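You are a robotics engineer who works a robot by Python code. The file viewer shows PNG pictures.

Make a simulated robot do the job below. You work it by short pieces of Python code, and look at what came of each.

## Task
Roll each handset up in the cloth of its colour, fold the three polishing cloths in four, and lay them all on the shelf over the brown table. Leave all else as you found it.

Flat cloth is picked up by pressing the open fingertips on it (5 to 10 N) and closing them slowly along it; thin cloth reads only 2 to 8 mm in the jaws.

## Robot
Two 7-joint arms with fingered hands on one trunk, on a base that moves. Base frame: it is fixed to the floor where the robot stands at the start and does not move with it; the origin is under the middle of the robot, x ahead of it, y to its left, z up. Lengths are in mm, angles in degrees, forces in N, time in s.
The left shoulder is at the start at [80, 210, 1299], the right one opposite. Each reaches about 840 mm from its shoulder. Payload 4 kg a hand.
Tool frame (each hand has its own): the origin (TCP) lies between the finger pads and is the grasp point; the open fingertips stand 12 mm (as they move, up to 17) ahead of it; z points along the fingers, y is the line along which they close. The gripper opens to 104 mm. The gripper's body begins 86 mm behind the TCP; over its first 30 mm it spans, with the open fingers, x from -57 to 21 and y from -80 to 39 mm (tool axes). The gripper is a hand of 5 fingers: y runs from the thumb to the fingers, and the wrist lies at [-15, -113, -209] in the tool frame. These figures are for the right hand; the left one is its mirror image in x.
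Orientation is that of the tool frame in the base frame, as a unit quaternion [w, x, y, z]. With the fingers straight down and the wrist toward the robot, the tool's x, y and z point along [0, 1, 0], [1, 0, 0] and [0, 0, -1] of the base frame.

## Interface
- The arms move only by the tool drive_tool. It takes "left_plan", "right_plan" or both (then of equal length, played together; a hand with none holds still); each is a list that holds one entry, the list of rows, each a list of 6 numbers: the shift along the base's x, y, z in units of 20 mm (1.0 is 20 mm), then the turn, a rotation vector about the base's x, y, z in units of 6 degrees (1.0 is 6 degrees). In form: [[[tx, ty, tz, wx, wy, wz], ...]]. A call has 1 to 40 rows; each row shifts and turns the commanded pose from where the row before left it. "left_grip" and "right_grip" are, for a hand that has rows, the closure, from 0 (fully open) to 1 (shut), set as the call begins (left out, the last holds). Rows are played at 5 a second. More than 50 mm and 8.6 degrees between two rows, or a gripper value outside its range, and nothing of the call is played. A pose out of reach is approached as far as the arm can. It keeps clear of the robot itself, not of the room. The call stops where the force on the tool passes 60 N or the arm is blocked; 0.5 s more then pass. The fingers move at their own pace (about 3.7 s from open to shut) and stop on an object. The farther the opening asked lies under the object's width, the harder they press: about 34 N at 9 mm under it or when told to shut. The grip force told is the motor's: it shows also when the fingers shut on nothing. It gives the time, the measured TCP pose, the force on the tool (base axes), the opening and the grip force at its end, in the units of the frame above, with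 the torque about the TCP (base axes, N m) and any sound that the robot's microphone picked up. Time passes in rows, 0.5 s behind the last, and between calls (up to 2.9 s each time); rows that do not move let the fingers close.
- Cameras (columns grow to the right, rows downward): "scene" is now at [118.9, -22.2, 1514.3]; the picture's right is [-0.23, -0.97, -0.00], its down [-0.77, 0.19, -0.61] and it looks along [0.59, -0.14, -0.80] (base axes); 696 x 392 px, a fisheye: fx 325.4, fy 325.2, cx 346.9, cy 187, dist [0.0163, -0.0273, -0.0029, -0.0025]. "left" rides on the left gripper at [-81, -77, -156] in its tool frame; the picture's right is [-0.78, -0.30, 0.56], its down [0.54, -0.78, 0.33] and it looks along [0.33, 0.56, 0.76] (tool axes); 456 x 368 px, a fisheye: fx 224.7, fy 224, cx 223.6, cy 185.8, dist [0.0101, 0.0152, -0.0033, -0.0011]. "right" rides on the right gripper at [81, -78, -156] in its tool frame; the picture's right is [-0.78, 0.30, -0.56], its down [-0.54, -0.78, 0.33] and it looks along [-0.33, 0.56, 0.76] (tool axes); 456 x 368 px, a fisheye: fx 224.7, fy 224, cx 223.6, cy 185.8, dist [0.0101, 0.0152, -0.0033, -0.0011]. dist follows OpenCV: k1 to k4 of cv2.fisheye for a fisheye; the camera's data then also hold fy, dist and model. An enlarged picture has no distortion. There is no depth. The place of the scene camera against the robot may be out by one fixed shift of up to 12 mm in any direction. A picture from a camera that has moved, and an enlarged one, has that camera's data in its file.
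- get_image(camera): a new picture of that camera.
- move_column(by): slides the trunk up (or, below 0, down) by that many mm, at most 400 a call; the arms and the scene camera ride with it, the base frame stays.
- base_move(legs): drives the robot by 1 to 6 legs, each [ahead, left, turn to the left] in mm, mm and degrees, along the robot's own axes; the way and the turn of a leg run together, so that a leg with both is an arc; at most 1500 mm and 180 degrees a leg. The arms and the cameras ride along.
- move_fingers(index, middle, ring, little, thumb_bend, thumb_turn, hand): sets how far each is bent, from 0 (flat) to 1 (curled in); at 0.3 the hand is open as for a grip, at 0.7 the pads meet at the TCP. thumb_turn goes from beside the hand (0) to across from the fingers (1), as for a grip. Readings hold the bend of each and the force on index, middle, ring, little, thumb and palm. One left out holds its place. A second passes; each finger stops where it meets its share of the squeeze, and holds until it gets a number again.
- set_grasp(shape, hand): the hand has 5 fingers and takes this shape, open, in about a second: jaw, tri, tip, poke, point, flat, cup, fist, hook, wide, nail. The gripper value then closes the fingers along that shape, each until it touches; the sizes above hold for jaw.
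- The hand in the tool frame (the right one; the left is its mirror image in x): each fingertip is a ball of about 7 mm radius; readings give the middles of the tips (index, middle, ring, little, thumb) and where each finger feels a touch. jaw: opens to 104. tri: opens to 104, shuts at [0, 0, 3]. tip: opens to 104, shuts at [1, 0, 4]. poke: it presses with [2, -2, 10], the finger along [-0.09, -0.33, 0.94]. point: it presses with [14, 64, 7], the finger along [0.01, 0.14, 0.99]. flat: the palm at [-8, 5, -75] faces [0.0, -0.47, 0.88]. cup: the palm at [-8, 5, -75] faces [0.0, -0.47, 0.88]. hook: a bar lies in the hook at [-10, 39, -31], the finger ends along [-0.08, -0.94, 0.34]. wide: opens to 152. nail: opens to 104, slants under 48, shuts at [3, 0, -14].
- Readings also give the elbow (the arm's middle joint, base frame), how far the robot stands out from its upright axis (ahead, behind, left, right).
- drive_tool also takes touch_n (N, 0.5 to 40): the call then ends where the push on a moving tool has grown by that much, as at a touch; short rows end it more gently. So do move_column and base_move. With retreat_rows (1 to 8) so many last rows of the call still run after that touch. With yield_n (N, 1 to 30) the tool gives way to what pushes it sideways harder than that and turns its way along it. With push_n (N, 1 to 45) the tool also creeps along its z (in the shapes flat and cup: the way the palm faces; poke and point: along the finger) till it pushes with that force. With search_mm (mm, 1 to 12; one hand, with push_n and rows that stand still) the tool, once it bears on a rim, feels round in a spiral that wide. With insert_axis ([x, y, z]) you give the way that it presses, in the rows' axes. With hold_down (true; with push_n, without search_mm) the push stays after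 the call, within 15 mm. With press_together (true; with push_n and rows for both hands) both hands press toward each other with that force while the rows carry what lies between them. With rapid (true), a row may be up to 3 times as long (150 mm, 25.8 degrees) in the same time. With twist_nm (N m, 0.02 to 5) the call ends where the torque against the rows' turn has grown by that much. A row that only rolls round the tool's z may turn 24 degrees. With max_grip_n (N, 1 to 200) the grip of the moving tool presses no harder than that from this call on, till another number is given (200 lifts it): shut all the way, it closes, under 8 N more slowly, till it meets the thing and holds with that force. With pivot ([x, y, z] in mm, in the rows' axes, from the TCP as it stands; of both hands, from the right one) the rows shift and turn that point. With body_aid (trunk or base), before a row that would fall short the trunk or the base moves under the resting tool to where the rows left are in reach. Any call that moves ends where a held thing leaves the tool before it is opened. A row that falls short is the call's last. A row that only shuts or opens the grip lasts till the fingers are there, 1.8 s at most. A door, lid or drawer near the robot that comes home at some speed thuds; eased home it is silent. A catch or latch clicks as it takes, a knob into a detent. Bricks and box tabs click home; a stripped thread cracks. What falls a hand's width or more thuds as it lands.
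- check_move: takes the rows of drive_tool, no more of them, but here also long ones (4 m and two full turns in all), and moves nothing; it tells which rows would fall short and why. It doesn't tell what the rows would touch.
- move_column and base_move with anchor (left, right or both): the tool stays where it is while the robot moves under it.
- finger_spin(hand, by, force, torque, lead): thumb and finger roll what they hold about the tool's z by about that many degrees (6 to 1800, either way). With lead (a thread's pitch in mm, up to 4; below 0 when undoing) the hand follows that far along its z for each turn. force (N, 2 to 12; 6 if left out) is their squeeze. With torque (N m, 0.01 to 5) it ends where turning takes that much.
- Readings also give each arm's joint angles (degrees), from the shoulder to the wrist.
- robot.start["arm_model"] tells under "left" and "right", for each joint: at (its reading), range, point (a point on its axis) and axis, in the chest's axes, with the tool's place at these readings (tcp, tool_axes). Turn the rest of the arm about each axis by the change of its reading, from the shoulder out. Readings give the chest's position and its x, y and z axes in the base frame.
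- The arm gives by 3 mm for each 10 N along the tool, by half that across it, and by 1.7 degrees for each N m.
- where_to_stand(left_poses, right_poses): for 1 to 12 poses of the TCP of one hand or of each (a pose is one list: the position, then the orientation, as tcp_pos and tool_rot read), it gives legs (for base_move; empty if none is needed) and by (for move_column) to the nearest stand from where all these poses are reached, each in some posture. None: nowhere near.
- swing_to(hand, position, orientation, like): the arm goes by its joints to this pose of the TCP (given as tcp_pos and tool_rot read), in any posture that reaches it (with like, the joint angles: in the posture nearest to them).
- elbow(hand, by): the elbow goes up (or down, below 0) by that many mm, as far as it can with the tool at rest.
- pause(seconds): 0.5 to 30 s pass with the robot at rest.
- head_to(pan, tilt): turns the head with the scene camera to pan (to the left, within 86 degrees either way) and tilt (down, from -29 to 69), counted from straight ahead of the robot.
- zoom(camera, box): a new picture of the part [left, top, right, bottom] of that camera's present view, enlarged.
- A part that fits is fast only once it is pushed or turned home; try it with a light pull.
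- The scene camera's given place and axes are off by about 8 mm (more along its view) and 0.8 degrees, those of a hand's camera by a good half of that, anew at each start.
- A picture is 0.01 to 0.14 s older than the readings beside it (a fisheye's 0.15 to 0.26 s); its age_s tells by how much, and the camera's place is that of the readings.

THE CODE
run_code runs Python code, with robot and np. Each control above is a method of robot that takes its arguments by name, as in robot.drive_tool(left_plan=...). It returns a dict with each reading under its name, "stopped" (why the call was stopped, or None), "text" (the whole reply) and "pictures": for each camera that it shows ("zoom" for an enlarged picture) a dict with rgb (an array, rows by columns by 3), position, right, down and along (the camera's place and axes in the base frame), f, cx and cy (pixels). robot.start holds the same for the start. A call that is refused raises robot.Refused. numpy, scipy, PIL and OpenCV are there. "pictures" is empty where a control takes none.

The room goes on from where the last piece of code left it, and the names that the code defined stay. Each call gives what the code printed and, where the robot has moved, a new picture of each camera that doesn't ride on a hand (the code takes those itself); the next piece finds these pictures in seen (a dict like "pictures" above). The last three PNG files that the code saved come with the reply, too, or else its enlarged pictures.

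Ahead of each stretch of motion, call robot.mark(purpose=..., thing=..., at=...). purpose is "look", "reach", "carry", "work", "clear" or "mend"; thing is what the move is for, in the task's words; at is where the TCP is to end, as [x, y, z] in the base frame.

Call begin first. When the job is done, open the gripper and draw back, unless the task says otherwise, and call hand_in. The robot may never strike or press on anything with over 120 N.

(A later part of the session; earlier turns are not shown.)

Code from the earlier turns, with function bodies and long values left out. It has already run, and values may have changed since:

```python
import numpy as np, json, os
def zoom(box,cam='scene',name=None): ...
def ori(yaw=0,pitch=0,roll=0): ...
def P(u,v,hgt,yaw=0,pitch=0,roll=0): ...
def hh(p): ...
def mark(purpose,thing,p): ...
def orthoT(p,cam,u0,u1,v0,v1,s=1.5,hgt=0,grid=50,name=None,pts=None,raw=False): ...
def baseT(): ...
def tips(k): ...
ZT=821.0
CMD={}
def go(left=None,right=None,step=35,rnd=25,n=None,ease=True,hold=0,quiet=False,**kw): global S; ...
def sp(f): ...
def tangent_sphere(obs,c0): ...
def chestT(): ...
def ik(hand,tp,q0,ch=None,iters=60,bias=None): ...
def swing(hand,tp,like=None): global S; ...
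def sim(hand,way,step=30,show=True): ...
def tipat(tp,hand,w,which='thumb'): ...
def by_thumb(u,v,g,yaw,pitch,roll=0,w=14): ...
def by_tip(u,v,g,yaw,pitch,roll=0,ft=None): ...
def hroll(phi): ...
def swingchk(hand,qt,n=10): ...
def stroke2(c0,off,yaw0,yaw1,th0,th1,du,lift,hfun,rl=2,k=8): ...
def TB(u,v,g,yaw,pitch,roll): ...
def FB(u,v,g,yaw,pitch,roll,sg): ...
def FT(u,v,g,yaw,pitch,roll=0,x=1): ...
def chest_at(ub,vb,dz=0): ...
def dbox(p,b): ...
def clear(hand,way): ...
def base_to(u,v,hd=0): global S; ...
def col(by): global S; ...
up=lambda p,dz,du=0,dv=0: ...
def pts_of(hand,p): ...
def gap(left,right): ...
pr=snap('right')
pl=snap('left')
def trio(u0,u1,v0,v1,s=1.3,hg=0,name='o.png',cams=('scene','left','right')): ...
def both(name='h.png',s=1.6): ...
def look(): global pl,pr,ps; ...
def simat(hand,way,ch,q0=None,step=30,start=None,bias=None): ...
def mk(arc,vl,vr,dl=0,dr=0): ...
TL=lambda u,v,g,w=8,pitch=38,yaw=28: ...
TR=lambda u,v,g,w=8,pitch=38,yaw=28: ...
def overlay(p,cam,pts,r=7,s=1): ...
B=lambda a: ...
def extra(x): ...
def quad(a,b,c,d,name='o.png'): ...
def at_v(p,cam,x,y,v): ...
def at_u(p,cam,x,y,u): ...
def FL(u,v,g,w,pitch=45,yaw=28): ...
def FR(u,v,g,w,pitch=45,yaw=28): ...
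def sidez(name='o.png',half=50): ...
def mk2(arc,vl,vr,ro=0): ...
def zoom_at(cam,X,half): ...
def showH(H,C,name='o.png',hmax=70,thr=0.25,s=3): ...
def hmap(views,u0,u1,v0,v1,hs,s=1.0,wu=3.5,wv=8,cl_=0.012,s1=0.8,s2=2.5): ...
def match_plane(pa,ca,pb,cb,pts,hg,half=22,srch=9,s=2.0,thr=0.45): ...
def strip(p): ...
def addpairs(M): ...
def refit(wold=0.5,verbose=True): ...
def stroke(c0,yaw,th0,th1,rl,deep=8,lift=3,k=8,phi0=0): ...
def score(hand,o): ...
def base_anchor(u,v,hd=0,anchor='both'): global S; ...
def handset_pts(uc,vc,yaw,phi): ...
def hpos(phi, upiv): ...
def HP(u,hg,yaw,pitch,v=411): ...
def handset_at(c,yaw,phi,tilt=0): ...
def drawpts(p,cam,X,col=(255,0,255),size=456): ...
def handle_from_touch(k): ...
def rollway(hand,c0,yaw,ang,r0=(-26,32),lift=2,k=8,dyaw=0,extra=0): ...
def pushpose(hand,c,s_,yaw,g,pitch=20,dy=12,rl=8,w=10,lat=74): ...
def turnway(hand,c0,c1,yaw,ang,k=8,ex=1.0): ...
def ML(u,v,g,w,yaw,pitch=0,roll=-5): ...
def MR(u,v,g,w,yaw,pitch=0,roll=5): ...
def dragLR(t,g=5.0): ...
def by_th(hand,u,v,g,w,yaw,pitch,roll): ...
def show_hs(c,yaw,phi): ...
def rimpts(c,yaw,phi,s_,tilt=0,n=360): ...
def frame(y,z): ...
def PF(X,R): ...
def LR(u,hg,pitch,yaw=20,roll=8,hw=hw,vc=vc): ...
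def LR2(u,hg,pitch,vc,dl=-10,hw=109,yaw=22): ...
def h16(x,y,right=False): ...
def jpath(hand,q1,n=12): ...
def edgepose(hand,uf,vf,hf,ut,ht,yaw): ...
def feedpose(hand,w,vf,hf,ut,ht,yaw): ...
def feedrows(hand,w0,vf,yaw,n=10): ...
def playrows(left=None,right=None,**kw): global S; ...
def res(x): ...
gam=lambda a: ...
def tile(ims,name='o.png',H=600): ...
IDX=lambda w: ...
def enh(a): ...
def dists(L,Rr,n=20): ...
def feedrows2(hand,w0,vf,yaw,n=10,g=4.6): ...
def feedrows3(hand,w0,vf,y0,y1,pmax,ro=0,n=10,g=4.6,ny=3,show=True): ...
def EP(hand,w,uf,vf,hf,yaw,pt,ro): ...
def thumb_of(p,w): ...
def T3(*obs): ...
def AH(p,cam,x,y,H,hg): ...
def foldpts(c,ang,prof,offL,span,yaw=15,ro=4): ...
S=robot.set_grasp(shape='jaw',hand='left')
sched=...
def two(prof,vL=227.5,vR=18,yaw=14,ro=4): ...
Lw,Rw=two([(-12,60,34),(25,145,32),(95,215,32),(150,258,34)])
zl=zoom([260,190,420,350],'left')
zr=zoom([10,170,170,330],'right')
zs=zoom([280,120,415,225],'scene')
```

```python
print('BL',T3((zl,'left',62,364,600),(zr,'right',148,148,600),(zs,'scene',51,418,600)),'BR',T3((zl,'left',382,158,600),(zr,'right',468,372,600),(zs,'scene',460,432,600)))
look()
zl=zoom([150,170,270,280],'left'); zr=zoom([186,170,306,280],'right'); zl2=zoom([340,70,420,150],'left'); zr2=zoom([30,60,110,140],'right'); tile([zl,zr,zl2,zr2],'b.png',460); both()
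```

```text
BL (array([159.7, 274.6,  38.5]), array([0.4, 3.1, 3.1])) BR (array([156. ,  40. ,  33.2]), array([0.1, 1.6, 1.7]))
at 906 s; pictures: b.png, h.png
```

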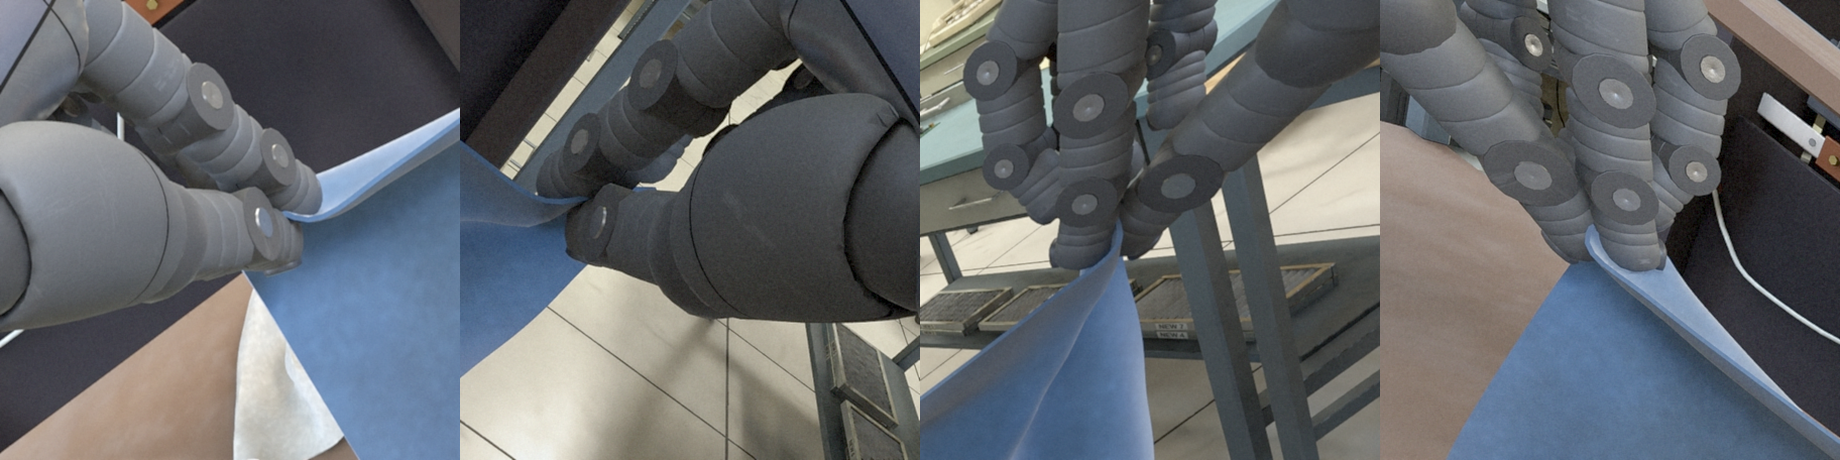

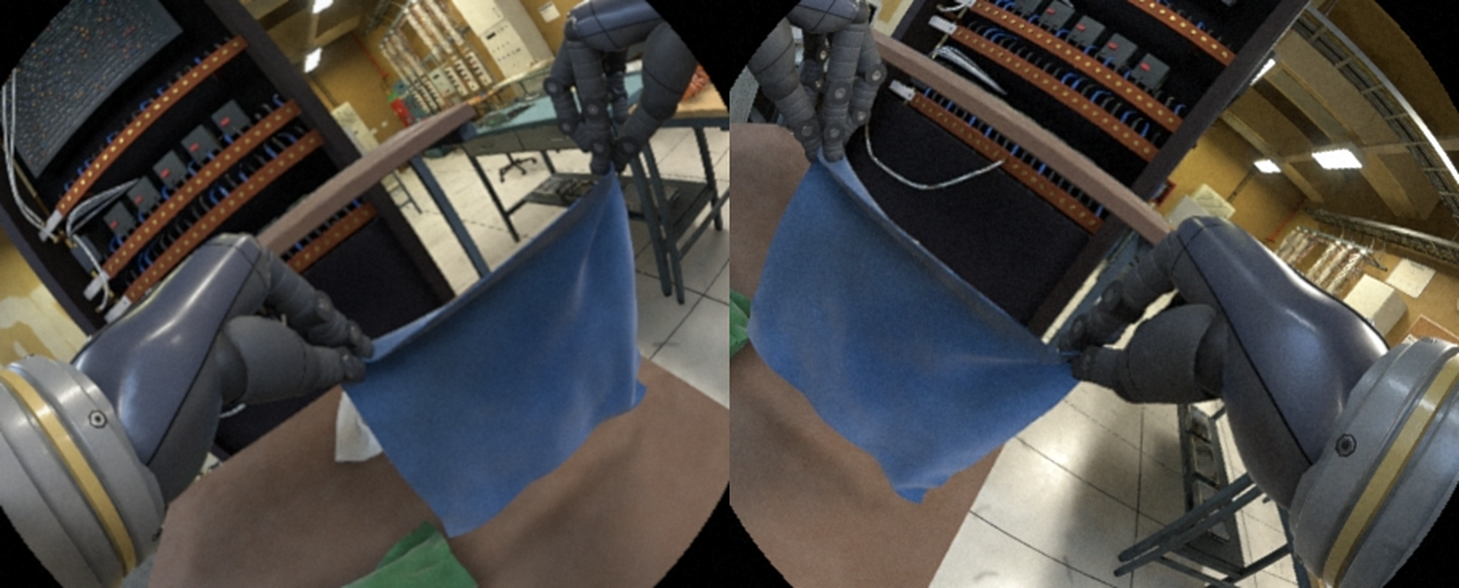

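```python
def two2(prof,span=208,yaw=15,ro=4):
    return [P(u,vl,h_,-yaw,p,-ro) for u,vl,h_,p in prof],[P(u,vl-span,h_,yaw,p,ro) for u,vl,h_,p in prof]
Lw,Rw=two2([(158,200,243,33),(152,198,222,30),(124,204,208,26),(86,213,178,20),(52,221,143,14),(33,225,116,8)])
sim('left',Lw); sim('right',Rw); gap(Lw,Rw)
mark('work','blue polishing cloth',Rw[-1])
go(left=Lw,right=Rw,step=16,rnd=15)
look(); both()
```

```text
end [-82.  -0.  71. 108.   6. -64.  -2.   0.] min [-82.  -0.  62. 101.   6. -64. -32.   0.] max [-57.  26.  71. 109.  13. -52.  -2.   0.] elbow [-368.4  347.7  192.7]
end [-35.  -1.  28. 109.  10. -64.  -8.   0.] min [-35.  -1.  28. 103.  10. -64. -29.   0.] max [-25.  17.  33. 110.  24. -54.  -8.   0.] elbow [-372.6  -81.8  193.3]
hand gap min 77 at 30 end 77
L [ 33.8 224.9 115.6] ypr [-14.7   7.7  -4. ] F [ 0.7 -0.9 -1.2] w 0.0 gf 11.1 ff [0.1, 0.1, 0.0, 0.0, 0.1, 0.1] q [-80, 0, 68, 108, 6, -64, -2]
R [ 33.7  17.8 115.4] ypr [14.9  8.1  3.9] F [ 1.1 -0.1  1.6] w 0.4 gf 10.8 ff [0.0, 0.0, 0.0, 0.0, 0.1, 0.0] q [-34, -1, 26, 109, 10, -64, -7]
at 910 s; pictures: scene, h.png
```

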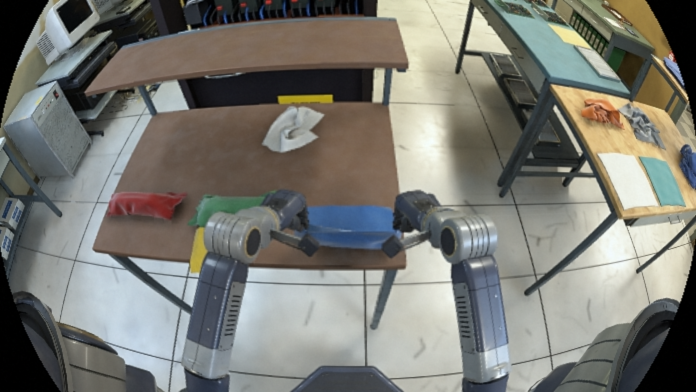

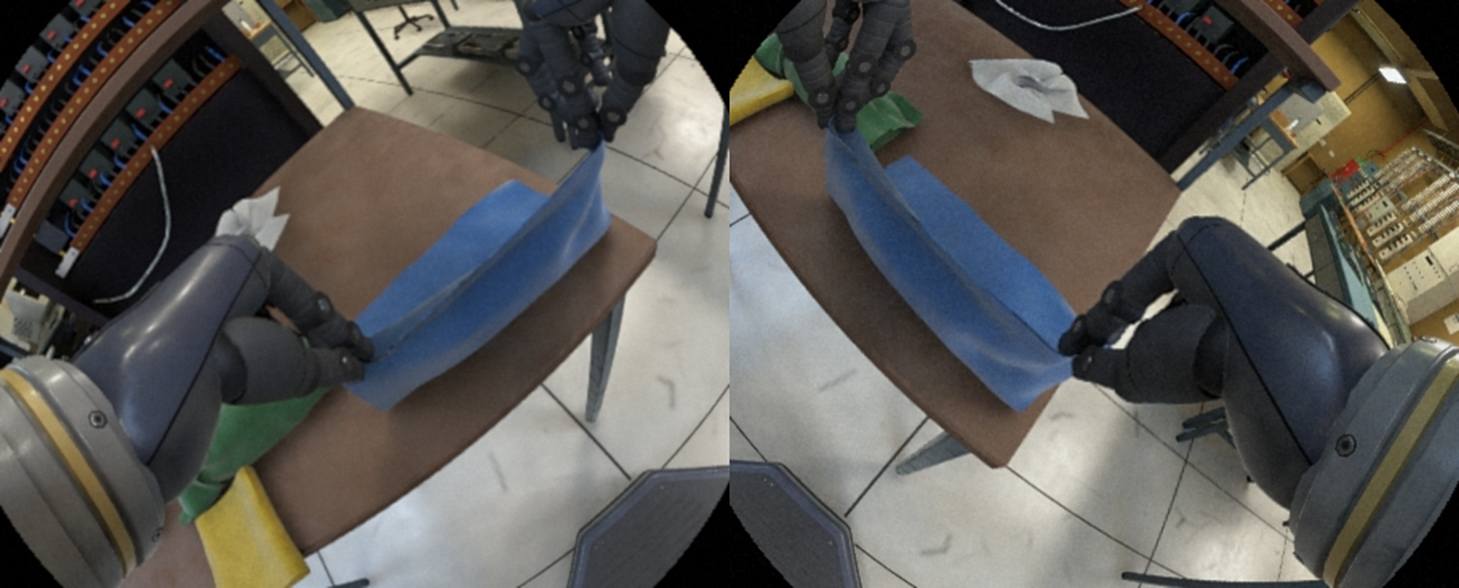

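```python
zl=zoom([290,70,400,180],'left'); zr=zoom([45,55,155,165],'right'); zs=zoom([290,185,420,270],'scene'); tile([zl,zr,zs],'b.png',600)
print('FL',AH(pr,'right',911-730,155,589,1.5),'FR',AH(pl,'left',513,180,589,1.5))
orthoT(pl,'left',-20,220,-40,280,s=2.5,name='o.png',grid=25,hgt=1.5); orthoT(pr,'right',-20,220,-40,280,s=2.5,name='a.png',grid=25,hgt=1.5)
```

```text
FL [161.2 258.7   1.5] FR [155.   13.    1.5]
at 910 s; pictures: b.png, o.png, a.png
```

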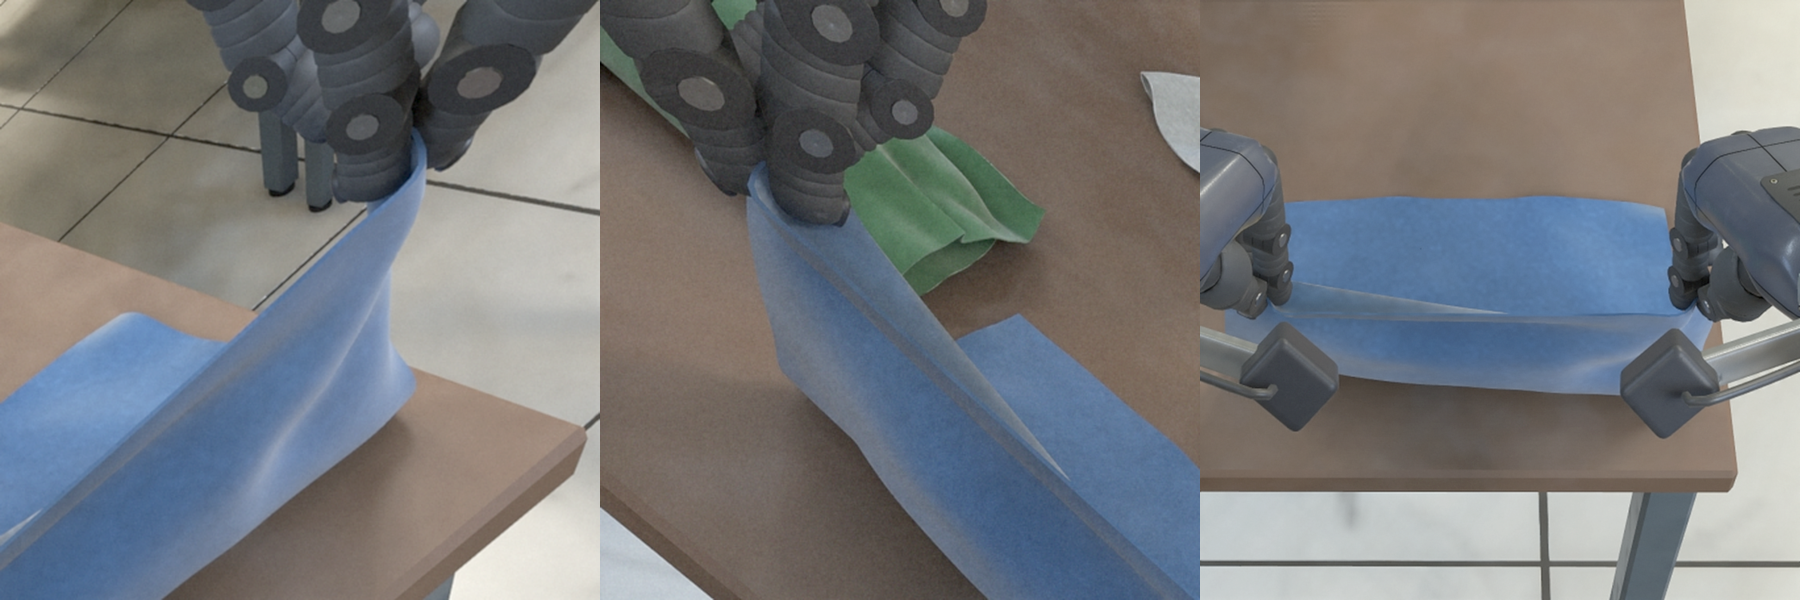

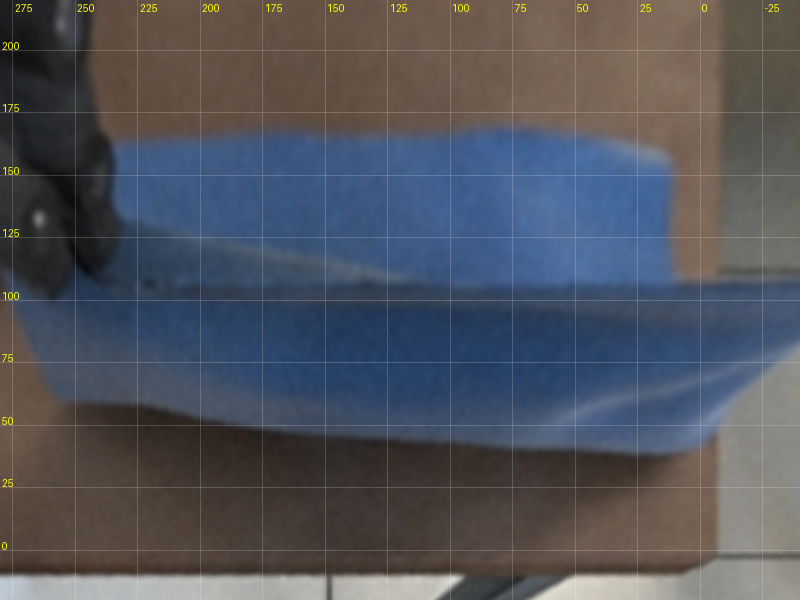

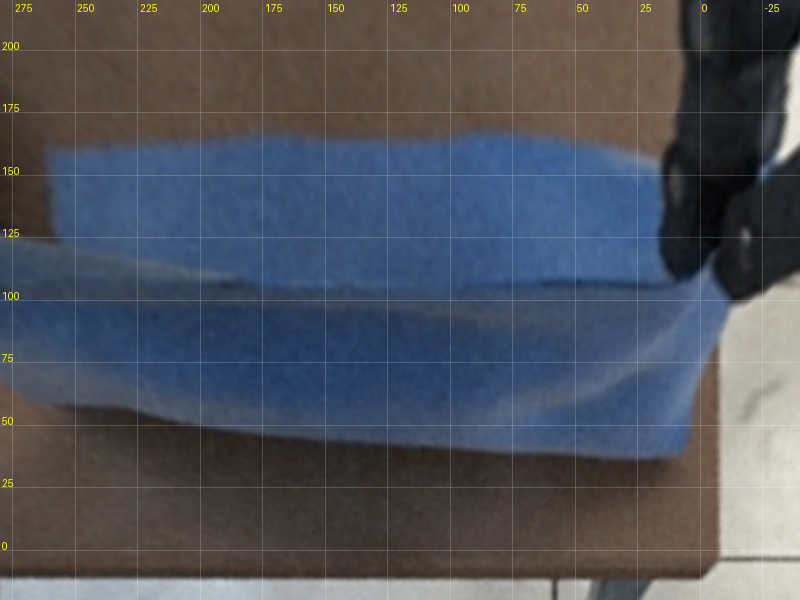

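```python
prof=[(62,232,110,0,15),(100,238,84,-10,18),(125,241,52,-20,21),(135,242,31,-24,22),(138,242,19,-26,22)]
Lw=[P(u,v,h_,-yl,p,-4) for u,v,h_,p,yl in prof]; Rw=[P(u-1,v-209,h_,15,p,4) for u,v,h_,p,yl in prof]
sim('left',Lw); sim('right',Rw); gap(Lw,Rw)
for k,W in (('left',Lw),('right',Rw)):
    p,R=W[-1]; print(np.array([hh(p+R.apply(t)) for t in S[k+'_fingertips']]).round(1))
```

```text
Traceback (most recent call last):
  File "code467", line 3, in <module>
    sim('left',Lw); sim('right',Rw); gap(Lw,Rw)
    ~~~^^^^^^^^^^^
  File "code45", line 3, in sim
    ps,qs=dense([CMD[hand]]+list(way),15); seq=sample(ps,qs,nrows(len(ps)-1,step)); q=S[hand+'_joint angles']; out=[]
                                                            ~~~~~^^^^^^^^^^^^^^^^
  File "code13", line 40, in nrows
    while np.diff(prof(n,ease)).max()*L>step: n+=1
                  ~~~~^^^^^^^^
TypeError: 'list' object is not callable
at 910 s; pictures: none, as the robot has not moved
```

```python
PF_=prof
def prof(n,ease=True):
    v=np.ones(n)
    if ease and n>=5: v[0]=.5; v[-1]=.35; v[-2]=.7
    elif ease and n>=3: v[0]=.7; v[-1]=.5
    return np.r_[0,np.cumsum(v)]/v.sum()
sim('left',Lw); sim('right',Rw); gap(Lw,Rw)
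for k,W in (('left',Lw),('right',Rw)):
    p,R=W[-1]; print(np.array([hh(p+R.apply(t)) for t in S[k+'_fingertips']]).round(1))
print('green end', AH(zr,'right',1045-600,210,600,8), AH(zr,'right',1030-600,243,600,2), AH(zr,'right',925-600,293,600,2))
```

```text
end [-27.  51.  54.  41. -31. -72. -28.   0.] min [-80.   0.  54.  41. -31. -77. -32.   0.] max [-27.  51.  72. 108.   6. -64.  -3.   0.] elbow [-155.9  228.6  293.6]
end [-19.  44.  25.  43. -12. -74. -12.   0.] min [-33.  -1.  25.  43. -12. -79. -13.   0.] max [-19.  44.  28. 109.  10. -64.  -8.   0.] elbow [-166.4   -4.   266. ]
hand gap min 29 at 30 end 29
[[137.1 233.5  12.6]
 [155.3 246.9   7.8]
 [155.9 264.4  12.8]
 [162.6 278.6  24.5]
 [135.4 245.3  15.9]]
[[136.6  41.4  13.8]
 [156.7  27.3   6.4]
 [154.6   9.6  13.2]
 [159.8  -5.9  22.4]
 [134.9  28.6  17. ]]
green end [218.9 306.5   8. ] [199.5 294.9   2. ] [130.4 281.    2. ]
at 910 s; pictures: none, as the robot has not moved
```

```python
pr_=[(62,231,110,0,15),(100,237,84,-10,17),(125,240,52,-19,19),(135,240,33,-23,20),(138,240,22,-25,20)]
Lw=[P(u,v,h_,-yl,p,-4) for u,v,h_,p,yl in pr_]; Rw=[P(u-1,v-209,h_,14,p,4) for u,v,h_,p,yl in pr_]
gap(Lw,Rw)
mark('work','blue polishing cloth',Rw[-1])
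go(left=Lw,right=Rw,step=18,rnd=15)
look(); both()
```

```text
hand gap min 29 at 30 end 29
L [138.4 239.6  22.3] ypr [-20.2 -25.   -4.1] F [ 1.3 -2.8 -0.7] w 0.0 gf 10.8 ff [0.1, 0.1, 0.0, 0.1, 0.0, 0.1] q [-28, 49, 54, 45, -29, -73, -27]
R [137.6  32.2  22.2] ypr [ 14.2 -25.1   4.2] F [-0.6  3.9  1.7] w 0.4 gf 11.0 ff [0.0, 0.0, 0.0, 0.0, 0.0, 0.0] q [-21, 43, 27, 46, -12, -75, -12]
at 913 s; pictures: scene, h.png
```

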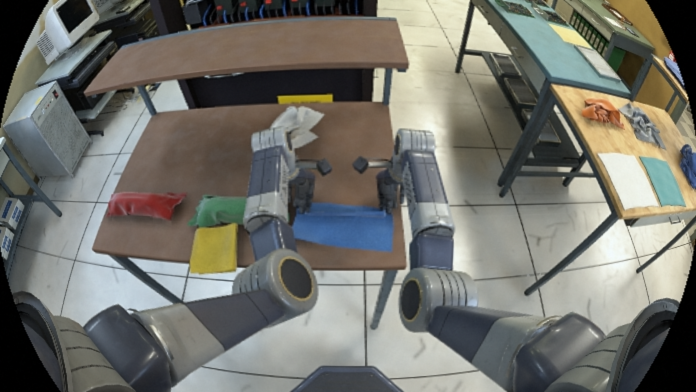

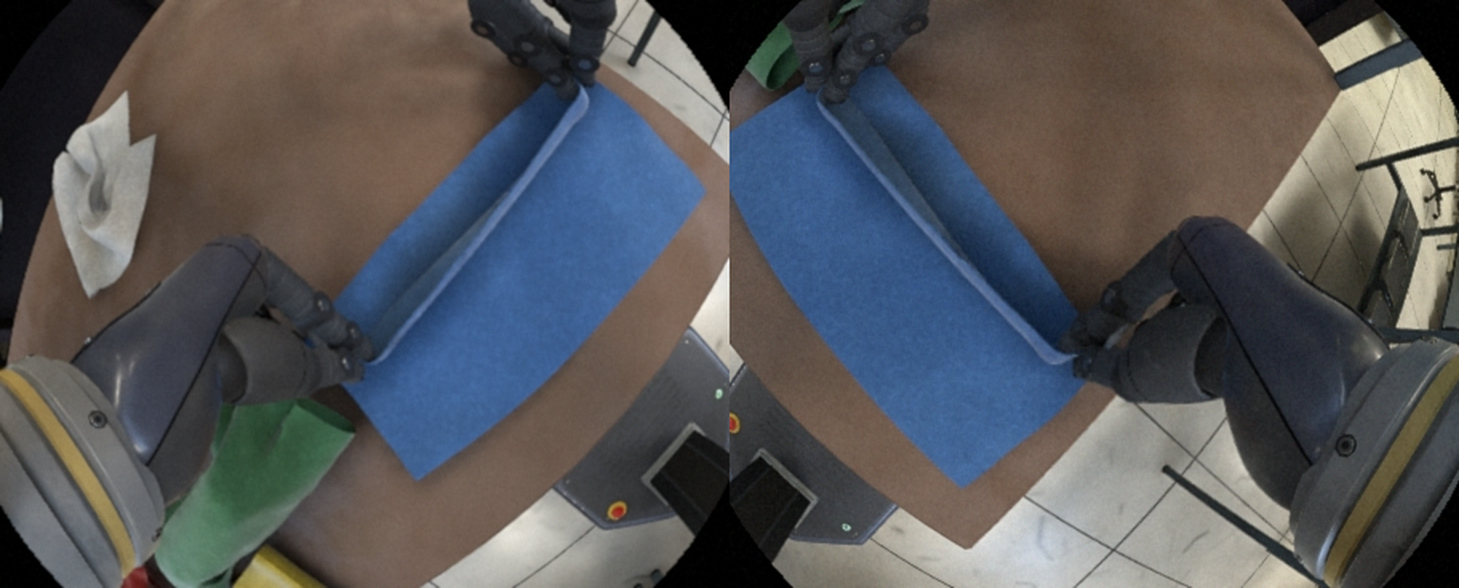

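```python
print('crease',AH(pl,'left',418,480,589,4),AH(pl,'left',704,189,589,4),AH(pr,'right',963-730,488,589,4))
zl=zoom([300,10,410,120],'left'); zr=zoom([20,10,130,120],'right'); zs=zoom([290,185,420,270],'scene'); tile([zl,zr,zs],'b.png',600)
```

```text
crease [ 63.6 275.9   4. ] [36.6 27.   4. ] [34.5 26.6  4. ]
at 913 s; pictures: b.png
```

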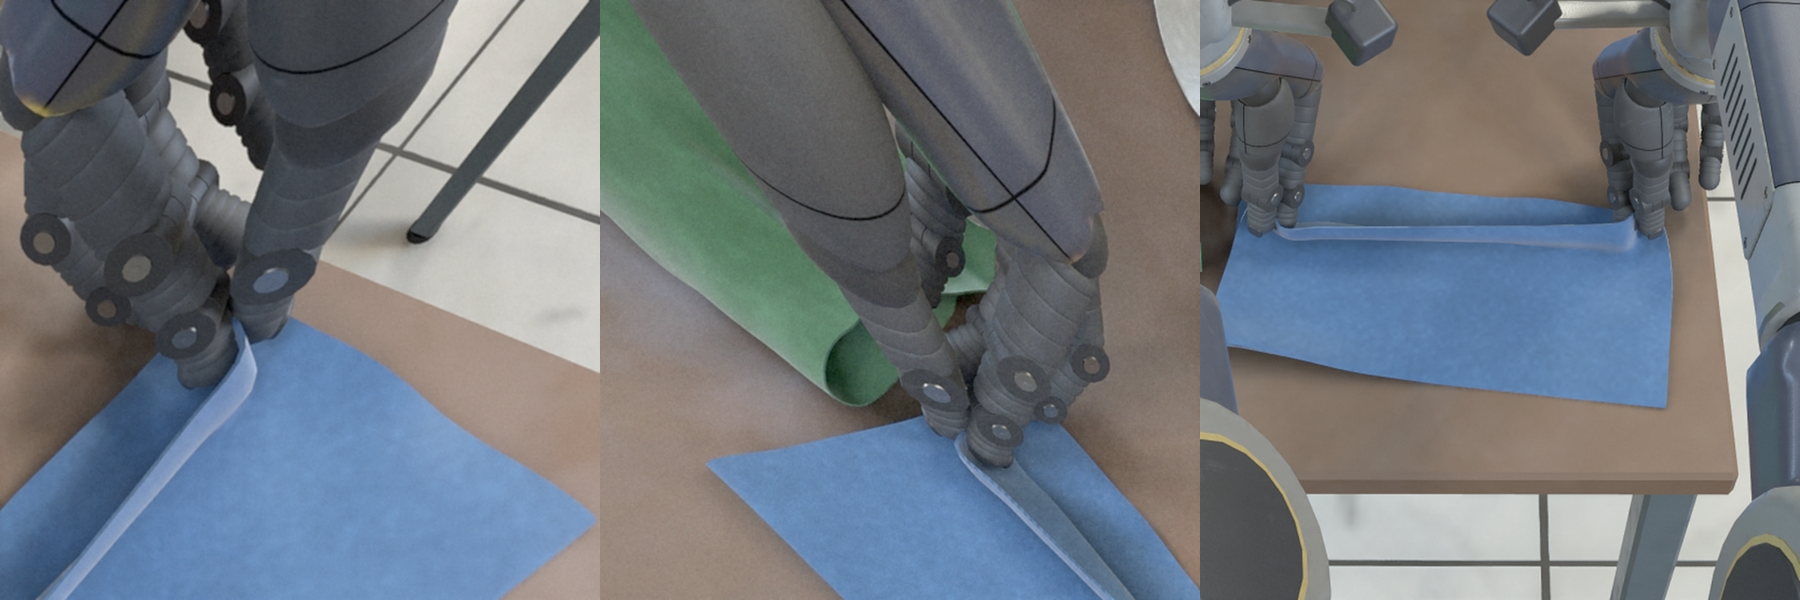

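```python
orthoT(pl,'left',0,220,-20,300,s=2.6,name='o.png',grid=25,hgt=2); orthoT(pr,'right',0,220,-20,300,s=2.6,name='a.png',grid=25,hgt=2)
print('hem', T3((pl,'left',510,192,589),(pr,'right',962-730,258,589)))
```

```text
hem (array([131.1, 113.2,   6.8]), array([0.6, 0.6]))
at 913 s; pictures: o.png, a.png
```

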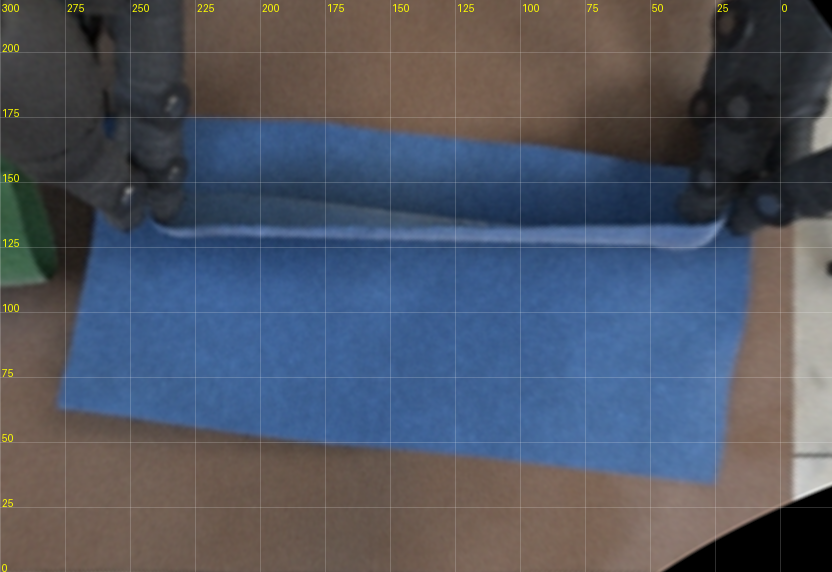

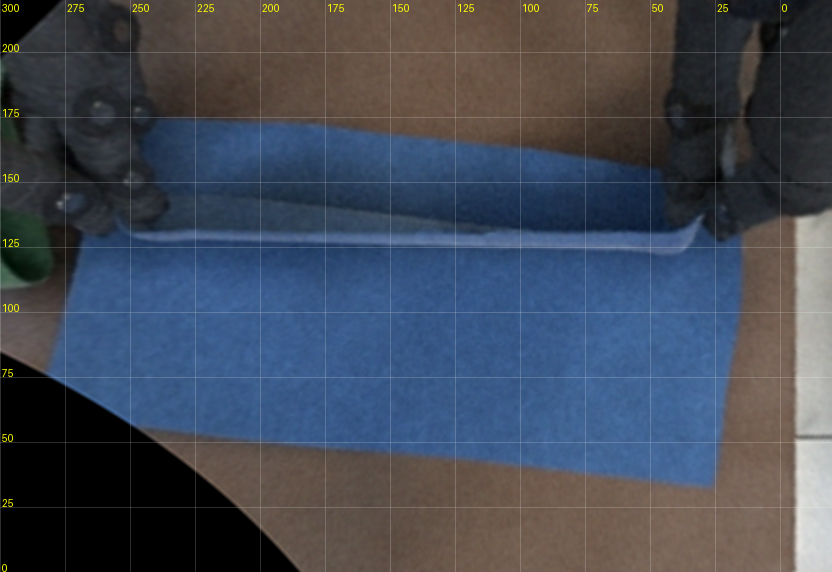

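```python
go(left=[P(152,240,22,-22,-25,-4)],n=3)
def release_rows(k,yaw,fw=8,up_=12,w1=30,p0=-25,p1=-8,ro=0,n=8):
    t=tips(k)[4]; a=np.radians(yaw); out=[]
    for i in range(n):
        f=(i+1)/n; w=min(5.6*i,w1); R=ori(yaw,p0+(p1-p0)*min(1,f*1.3),ro)
        th=t+[fw*f*np.cos(a),fw*f*np.sin(a),up_*f+ZT]
        out.append((th-R.apply([0,-w/2-7.8,2.5]),R))
    return out
Lw=release_rows('left',-22,ro=-4,fw=7); Rw=release_rows('right',14,ro=4,fw=6)
for k,W in (('left',Lw),('right',Rw)):
    sg=-1 if k=='left' else 1
    print([hh(p+R.apply([-11*sg,min(5.6*i,30)/2+7.3,4])).round().tolist() for i,(p,R) in enumerate(W)])
mark('clear','blue polishing cloth',Rw[-1])
playrows(left=Lw,right=Rw,left_grip=1-30/104,right_grip=1-30/104)
look(); both()
```

```text
L [153.2 239.7  22.1] ypr [-22.1 -25.2  -4. ] F [ 0.1 -2.6 -0.8] w 0.0 gf 11.4 ff [0.1, 0.0, 0.0, 0.1, 0.0, 0.1] q [-25, 52, 52, 39, -30, -71, -28]
[[168.0, 247.0, 14.0], [174.0, 244.0, 14.0], [180.0, 242.0, 15.0], [186.0, 239.0, 16.0], [193.0, 237.0, 18.0], [199.0, 234.0, 21.0], [202.0, 233.0, 22.0], [203.0, 233.0, 24.0]]
[[152.0, 20.0, 13.0], [158.0, 22.0, 14.0], [165.0, 24.0, 15.0], [171.0, 25.0, 16.0], [177.0, 27.0, 18.0], [184.0, 28.0, 20.0], [187.0, 29.0, 22.0], [187.0, 29.0, 23.0]]
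L [179.5 231.1  30.4] ypr [-22.3  -7.9  -4. ] F [-0.2  0.4 -1.4] w 29.6 gf 0.0 ff [0.0, 0.1, 0.0, 0.0, 0.2, 0.0] q [-32, 46, 58, 52, -17, -61, -39]
R [164.5  35.1  30.7] ypr [13.8 -8.   3.9] F [ 0.7 -2.2 -0.3] w 30.8 gf 0.1 ff [0.0, 0.0, 0.0, 0.1, 0.0, 0.0] q [-24, 34, 28, 59, -4, -63, -15]
at 916 s; pictures: scene, h.png
```

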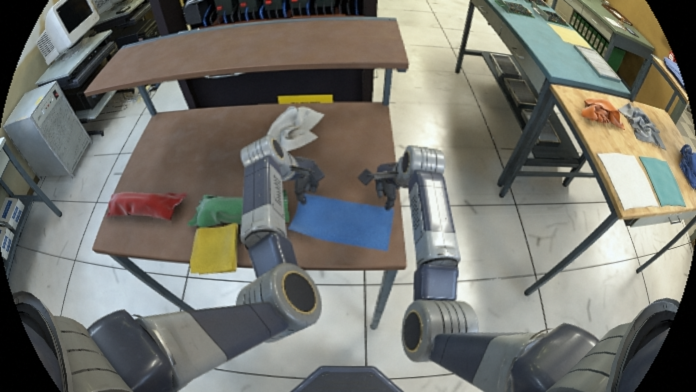

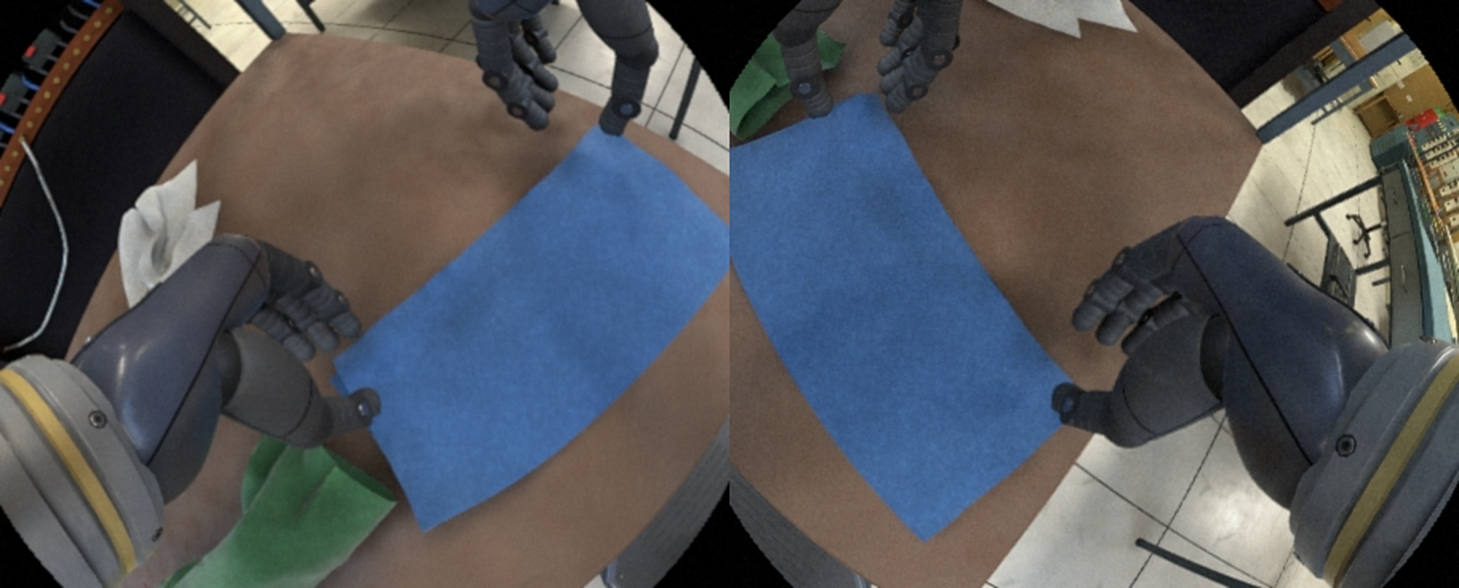

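```python
zs=zoom([280,175,420,275],'scene')
orthoT(zs,'scene',0,230,-30,310,s=2.6,name='o.png',grid=25,hgt=3)
for x,y in [(426,532),(333,360),(331,381),(598,126)]: print(AH(pl,'left',x,y,589,3).round(1))
for x,y in [(925,542),(876,94)]: print(AH(pr,'right',x-730,y,589,3).round(1))
```

```text
[ 87.7 280.5   3. ]
[204.6 247.    3. ]
[196.1 257.7   3. ]
[156.2  14.8   3. ]
[36.1 34.9  3. ]
[204.2 250.8   3. ]
at 916 s; pictures: o.png
```

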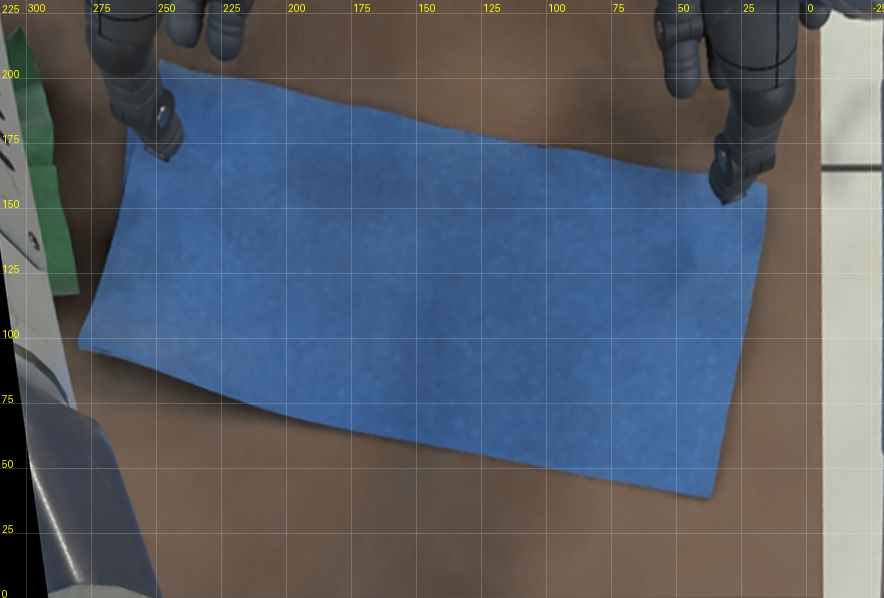

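```python
Y=78
def EPs(w,vf,hf,pt,u0=113,v0=52,yaw=None,ro=4):
    yaw=Y if yaw is None else yaw
    return EP('right',w,u0+(vf-v0)/np.tan(np.radians(yaw)),vf,hf,yaw,pt,ro)
appr=[P(150,35,70,45,-4,3),EPs(38,52,30,-5),EPs(38,52,6.5,-5)]
drag=[EPs(38,31,6.5,-3),EPs(38,22,6.5,18),EPs(38,8,6.5,25)]
pin=[EPs(w,uf,hf+2,pt) for w,uf,hf,pt in sched]
arcB=[P(93,0,52,Y,30),P(104,50,100,Y,15),P(117,110,102,Y,0),P(127,155,62,Y,-15),P(131,178,22,Y,-28)]
for ub,vb in ((-390,133),(-365,133),(-365,110)):
    o=simat('right',appr+drag+pin+arcB,chest_at(ub,vb),start=(CMD['right'][0]+[ub+430,vb-133,0],CMD['right'][1]))
    print(ub,vb,'min',o.min(0)[:8].round(),'max',o.max(0)[:8].round())
```

```text
-390 133 min [ -31.   25.    9.   30.   -4. -100. -118.    0.] max [  7.  51.  36.  75.  48. -62. -16.   0.]
-365 133 min [ -34.   20.   10.   41.   -4. -103. -117.    0.] max [  5.  45.  37.  81.  51. -62. -16.   0.]
-365 110 min [ -35.   18.    9.   35.   -4. -100. -115.    0.] max [  0.  48.  37.  81.  54. -62. -16.   0.]
at 916 s; pictures: none, as the robot has not moved
```

```python
mark('reach','blue polishing cloth',appr[-1])
b0=baseT(); base_to(-370,b0[1],0)
Lw=[P(225,250,90,-25,0,-4),P(150,370,125,-36,10,-4)]
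Rw=[P(190,30,65,32,-6,4),P(125,25,55,65,-5,4),EPs(38,52,20,-5)]
sim('left',Lw); sim('right',Rw); gap(Lw,Rw)
go(left=Lw,right=Rw,step=28,right_grip=1-38/104,left_grip=1-50/104)
look(); both()
print(tips('right').round(1))
```

```text
base None [-364.8  132.2    0.2] None
end [-23.  34.  67.  88.  16. -94. -74.   0.] min [-36.  34.  58.  52. -17. -94. -74.   0.] max [-23.  46.  67.  88.  16. -61. -39.   0.] elbow [-147.8  263.8  238.4]
end [-16.  23.  23.  71.  23. -92. -80.   0.] min [-24.  23.  23.  59.  -4. -92. -80.   0.] max [-16.  34.  28.  74.  23. -62. -16.   0.] elbow [-191.   -40.5  210.5]
hand gap min 50 at 0 end 273
L [149.3 369.  126.1] ypr [-35.7   9.8  -4.1] F [-0.8  0.3 -1.8] w 48.3 gf 0.0 ff [0.0, 0.0, 0.1, 0.0, 0.0, 0.0] q [-23, 33, 67, 88, 16, -94, -74]
R [95.8 29.5 27.7] ypr [77.9 -4.9  4. ] F [ 1.5 -0.7  0.7] w 37.2 gf 0.0 ff [0.0, 0.0, 0.1, 0.0, 0.1, 0.0] q [-16, 23, 21, 72, 24, -92, -80]
[[ 94.6  55.3  22. ]
 [111.9  52.7  20.4]
 [127.8  48.3  22.5]
 [144.6  49.3  34.1]
 [ 89.6   2.7  27.5]]
at 921 s; pictures: scene, h.png
```

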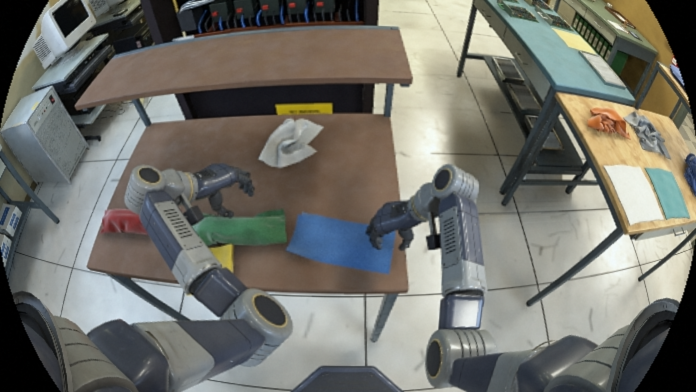

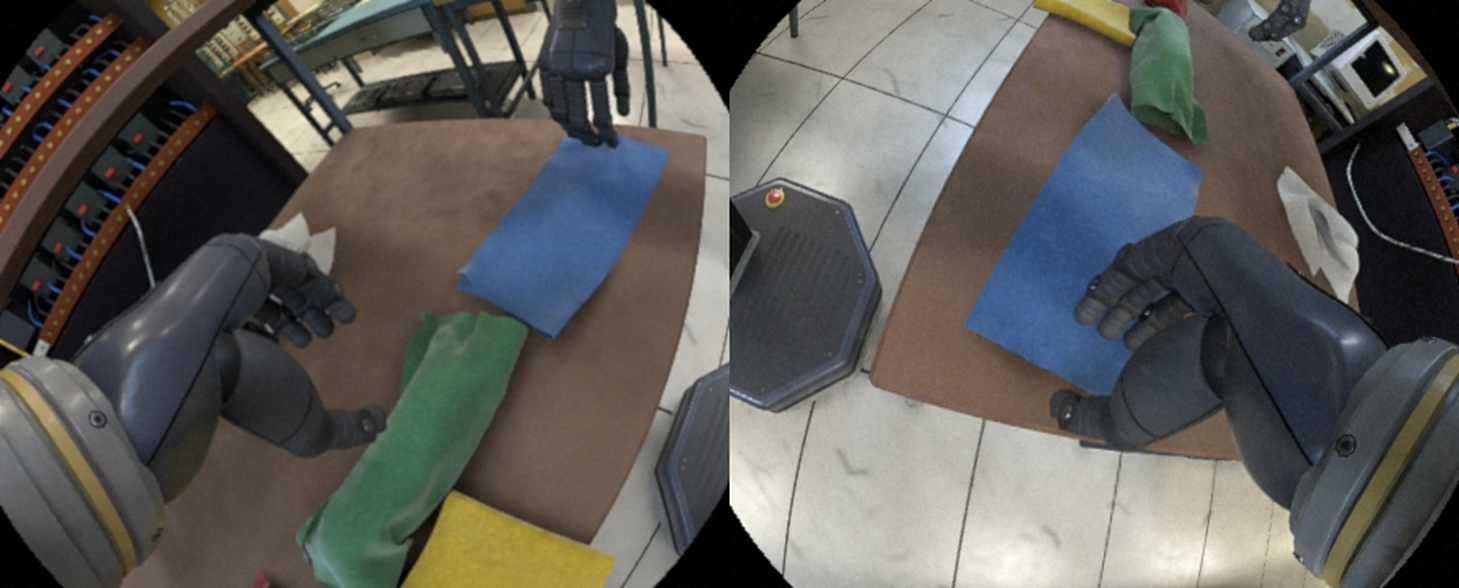

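```python
go(right=[EPs(38,55,6.8,-5)],n=3)
mark('work','blue polishing cloth',drag[-1])
go(right=[EPs(38,32,6.8,-3),EPs(38,22,6.5,18),EPs(38,10,6.5,26)],step=12,rnd=6)
look(); both()
zr=zoom([130,170,290,310],'right'); tile([zr],'b.png',700)
print(tips('right').round(1))
```

```text
R [96.8 32.6 14.8] ypr [77.9 -4.8  3.9] F [0.1 0.6 4.5] w 37.2 gf 0.0 ff [0.0, 0.1, 0.0, 0.1, 0.0, 0.1] q [-16, 23, 21, 69, 24, -89, -80]
R [ 87.3 -12.6   1.1] ypr [78.2 26.1  3.8] F [-0.3  0.3  4. ] w 38.4 gf 0.0 ff [0.0, 0.0, 0.0, 0.0, 0.0, 0.0] q [2, 24, 32, 51, 46, -98, -111]
[[ 86.3  12.    9. ]
 [103.2  10.6   8.8]
 [119.    5.4   9.6]
 [134.4   0.   21.9]
 [ 82.  -35.5 -13.3]]
at 926 s; pictures: scene, h.png, b.png
```

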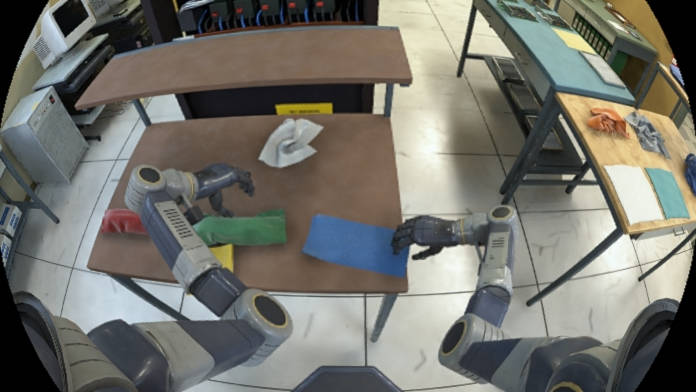

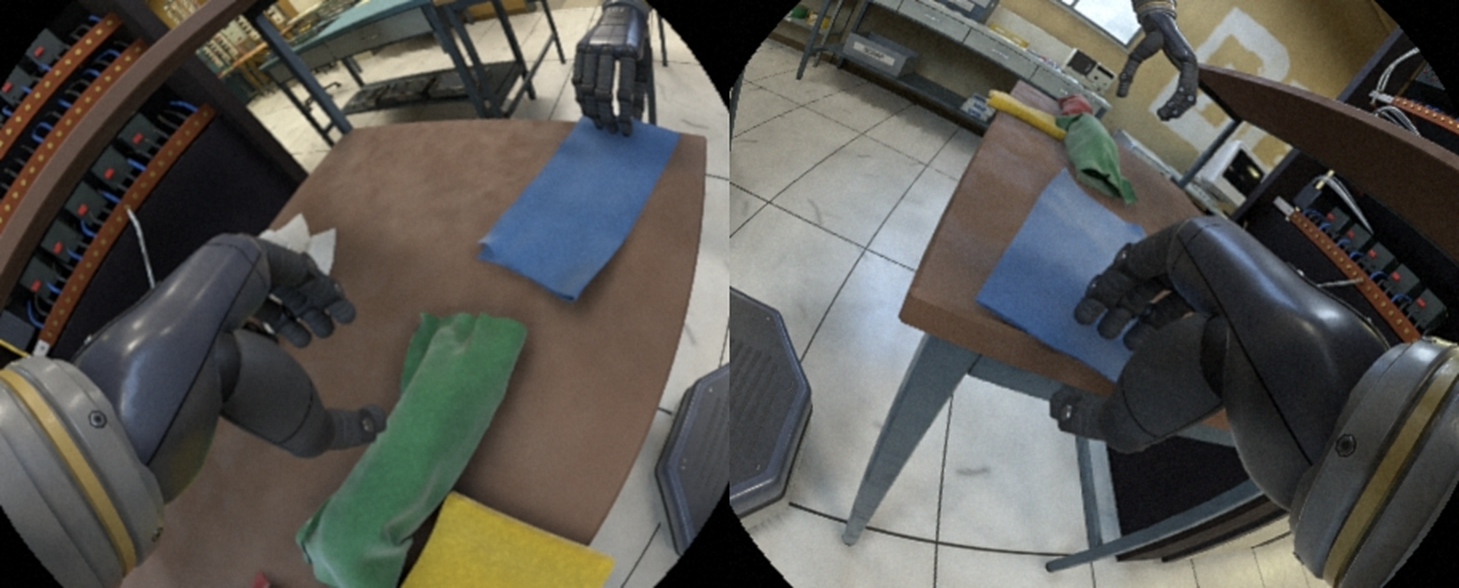

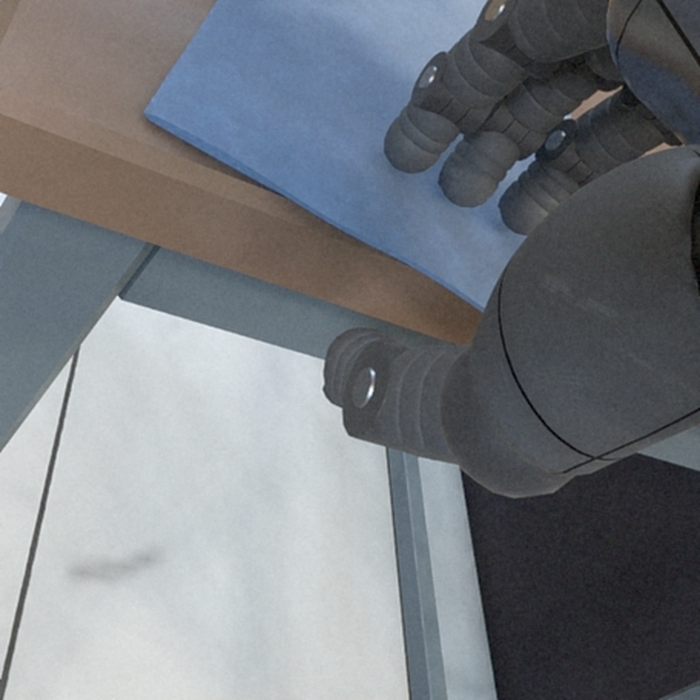

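```python
print(AH(zr,'right',390,258,700,2).round(1),AH(zr,'right',145,113,700,3).round(1),AH(zr,'right',485,310,700,1).round(1))
sched2=[(33,6,6,29),(27.4,3,6,31),(21.8,1,6,33),(16.2,-1,6,35),(10.6,-3,6,36),(5,-5,6,37),(-.6,-7,7,37),(-1,-8,8,37)]+[(-1,-8,9,37)]*3
pin=[EPs(w,uf,hf,pt) for w,uf,hf,pt in sched2]
print([hh(p+R.apply([0,-w/2-7.8,2.5])).round().tolist() for (p,R),(w,_,_,_) in zip(pin,sched2)])
```

```text
[ 80.3 -20.    2. ] [24.6 -7.7  3. ] [106.  -23.7   1. ]
[[84.0, -34.0, -15.0], [84.0, -32.0, -14.0], [85.0, -28.0, -12.0], [86.0, -25.0, -10.0], [86.0, -22.0, -7.0], [87.0, -20.0, -4.0], [87.0, -17.0, 0.0], [87.0, -18.0, 1.0], [87.0, -18.0, 2.0], [87.0, -18.0, 2.0], [87.0, -18.0, 2.0]]
at 926 s; pictures: none, as the robot has not moved
```

```python
mark('reach','blue polishing cloth',pin[-1])
playrows(right=pin,right_grip=1,max_grip_n=11)
look(); both()
zr=zoom([130,170,290,310],'right'); zl=zoom([285,60,440,200],'left'); tile([zr,zl],'b.png',700)
```

```text
R [ 86.9 -13.8   9.6] ypr [78.1 37.1  4. ] F [-0.6 -1.8  1. ] w 4.6 gf 5.3 ff [0.0, 0.0, 0.0, 0.1, 1.3, 0.1] q [7, 27, 34, 41, 49, -102, -118]
at 928 s; pictures: scene, h.png, b.png
```

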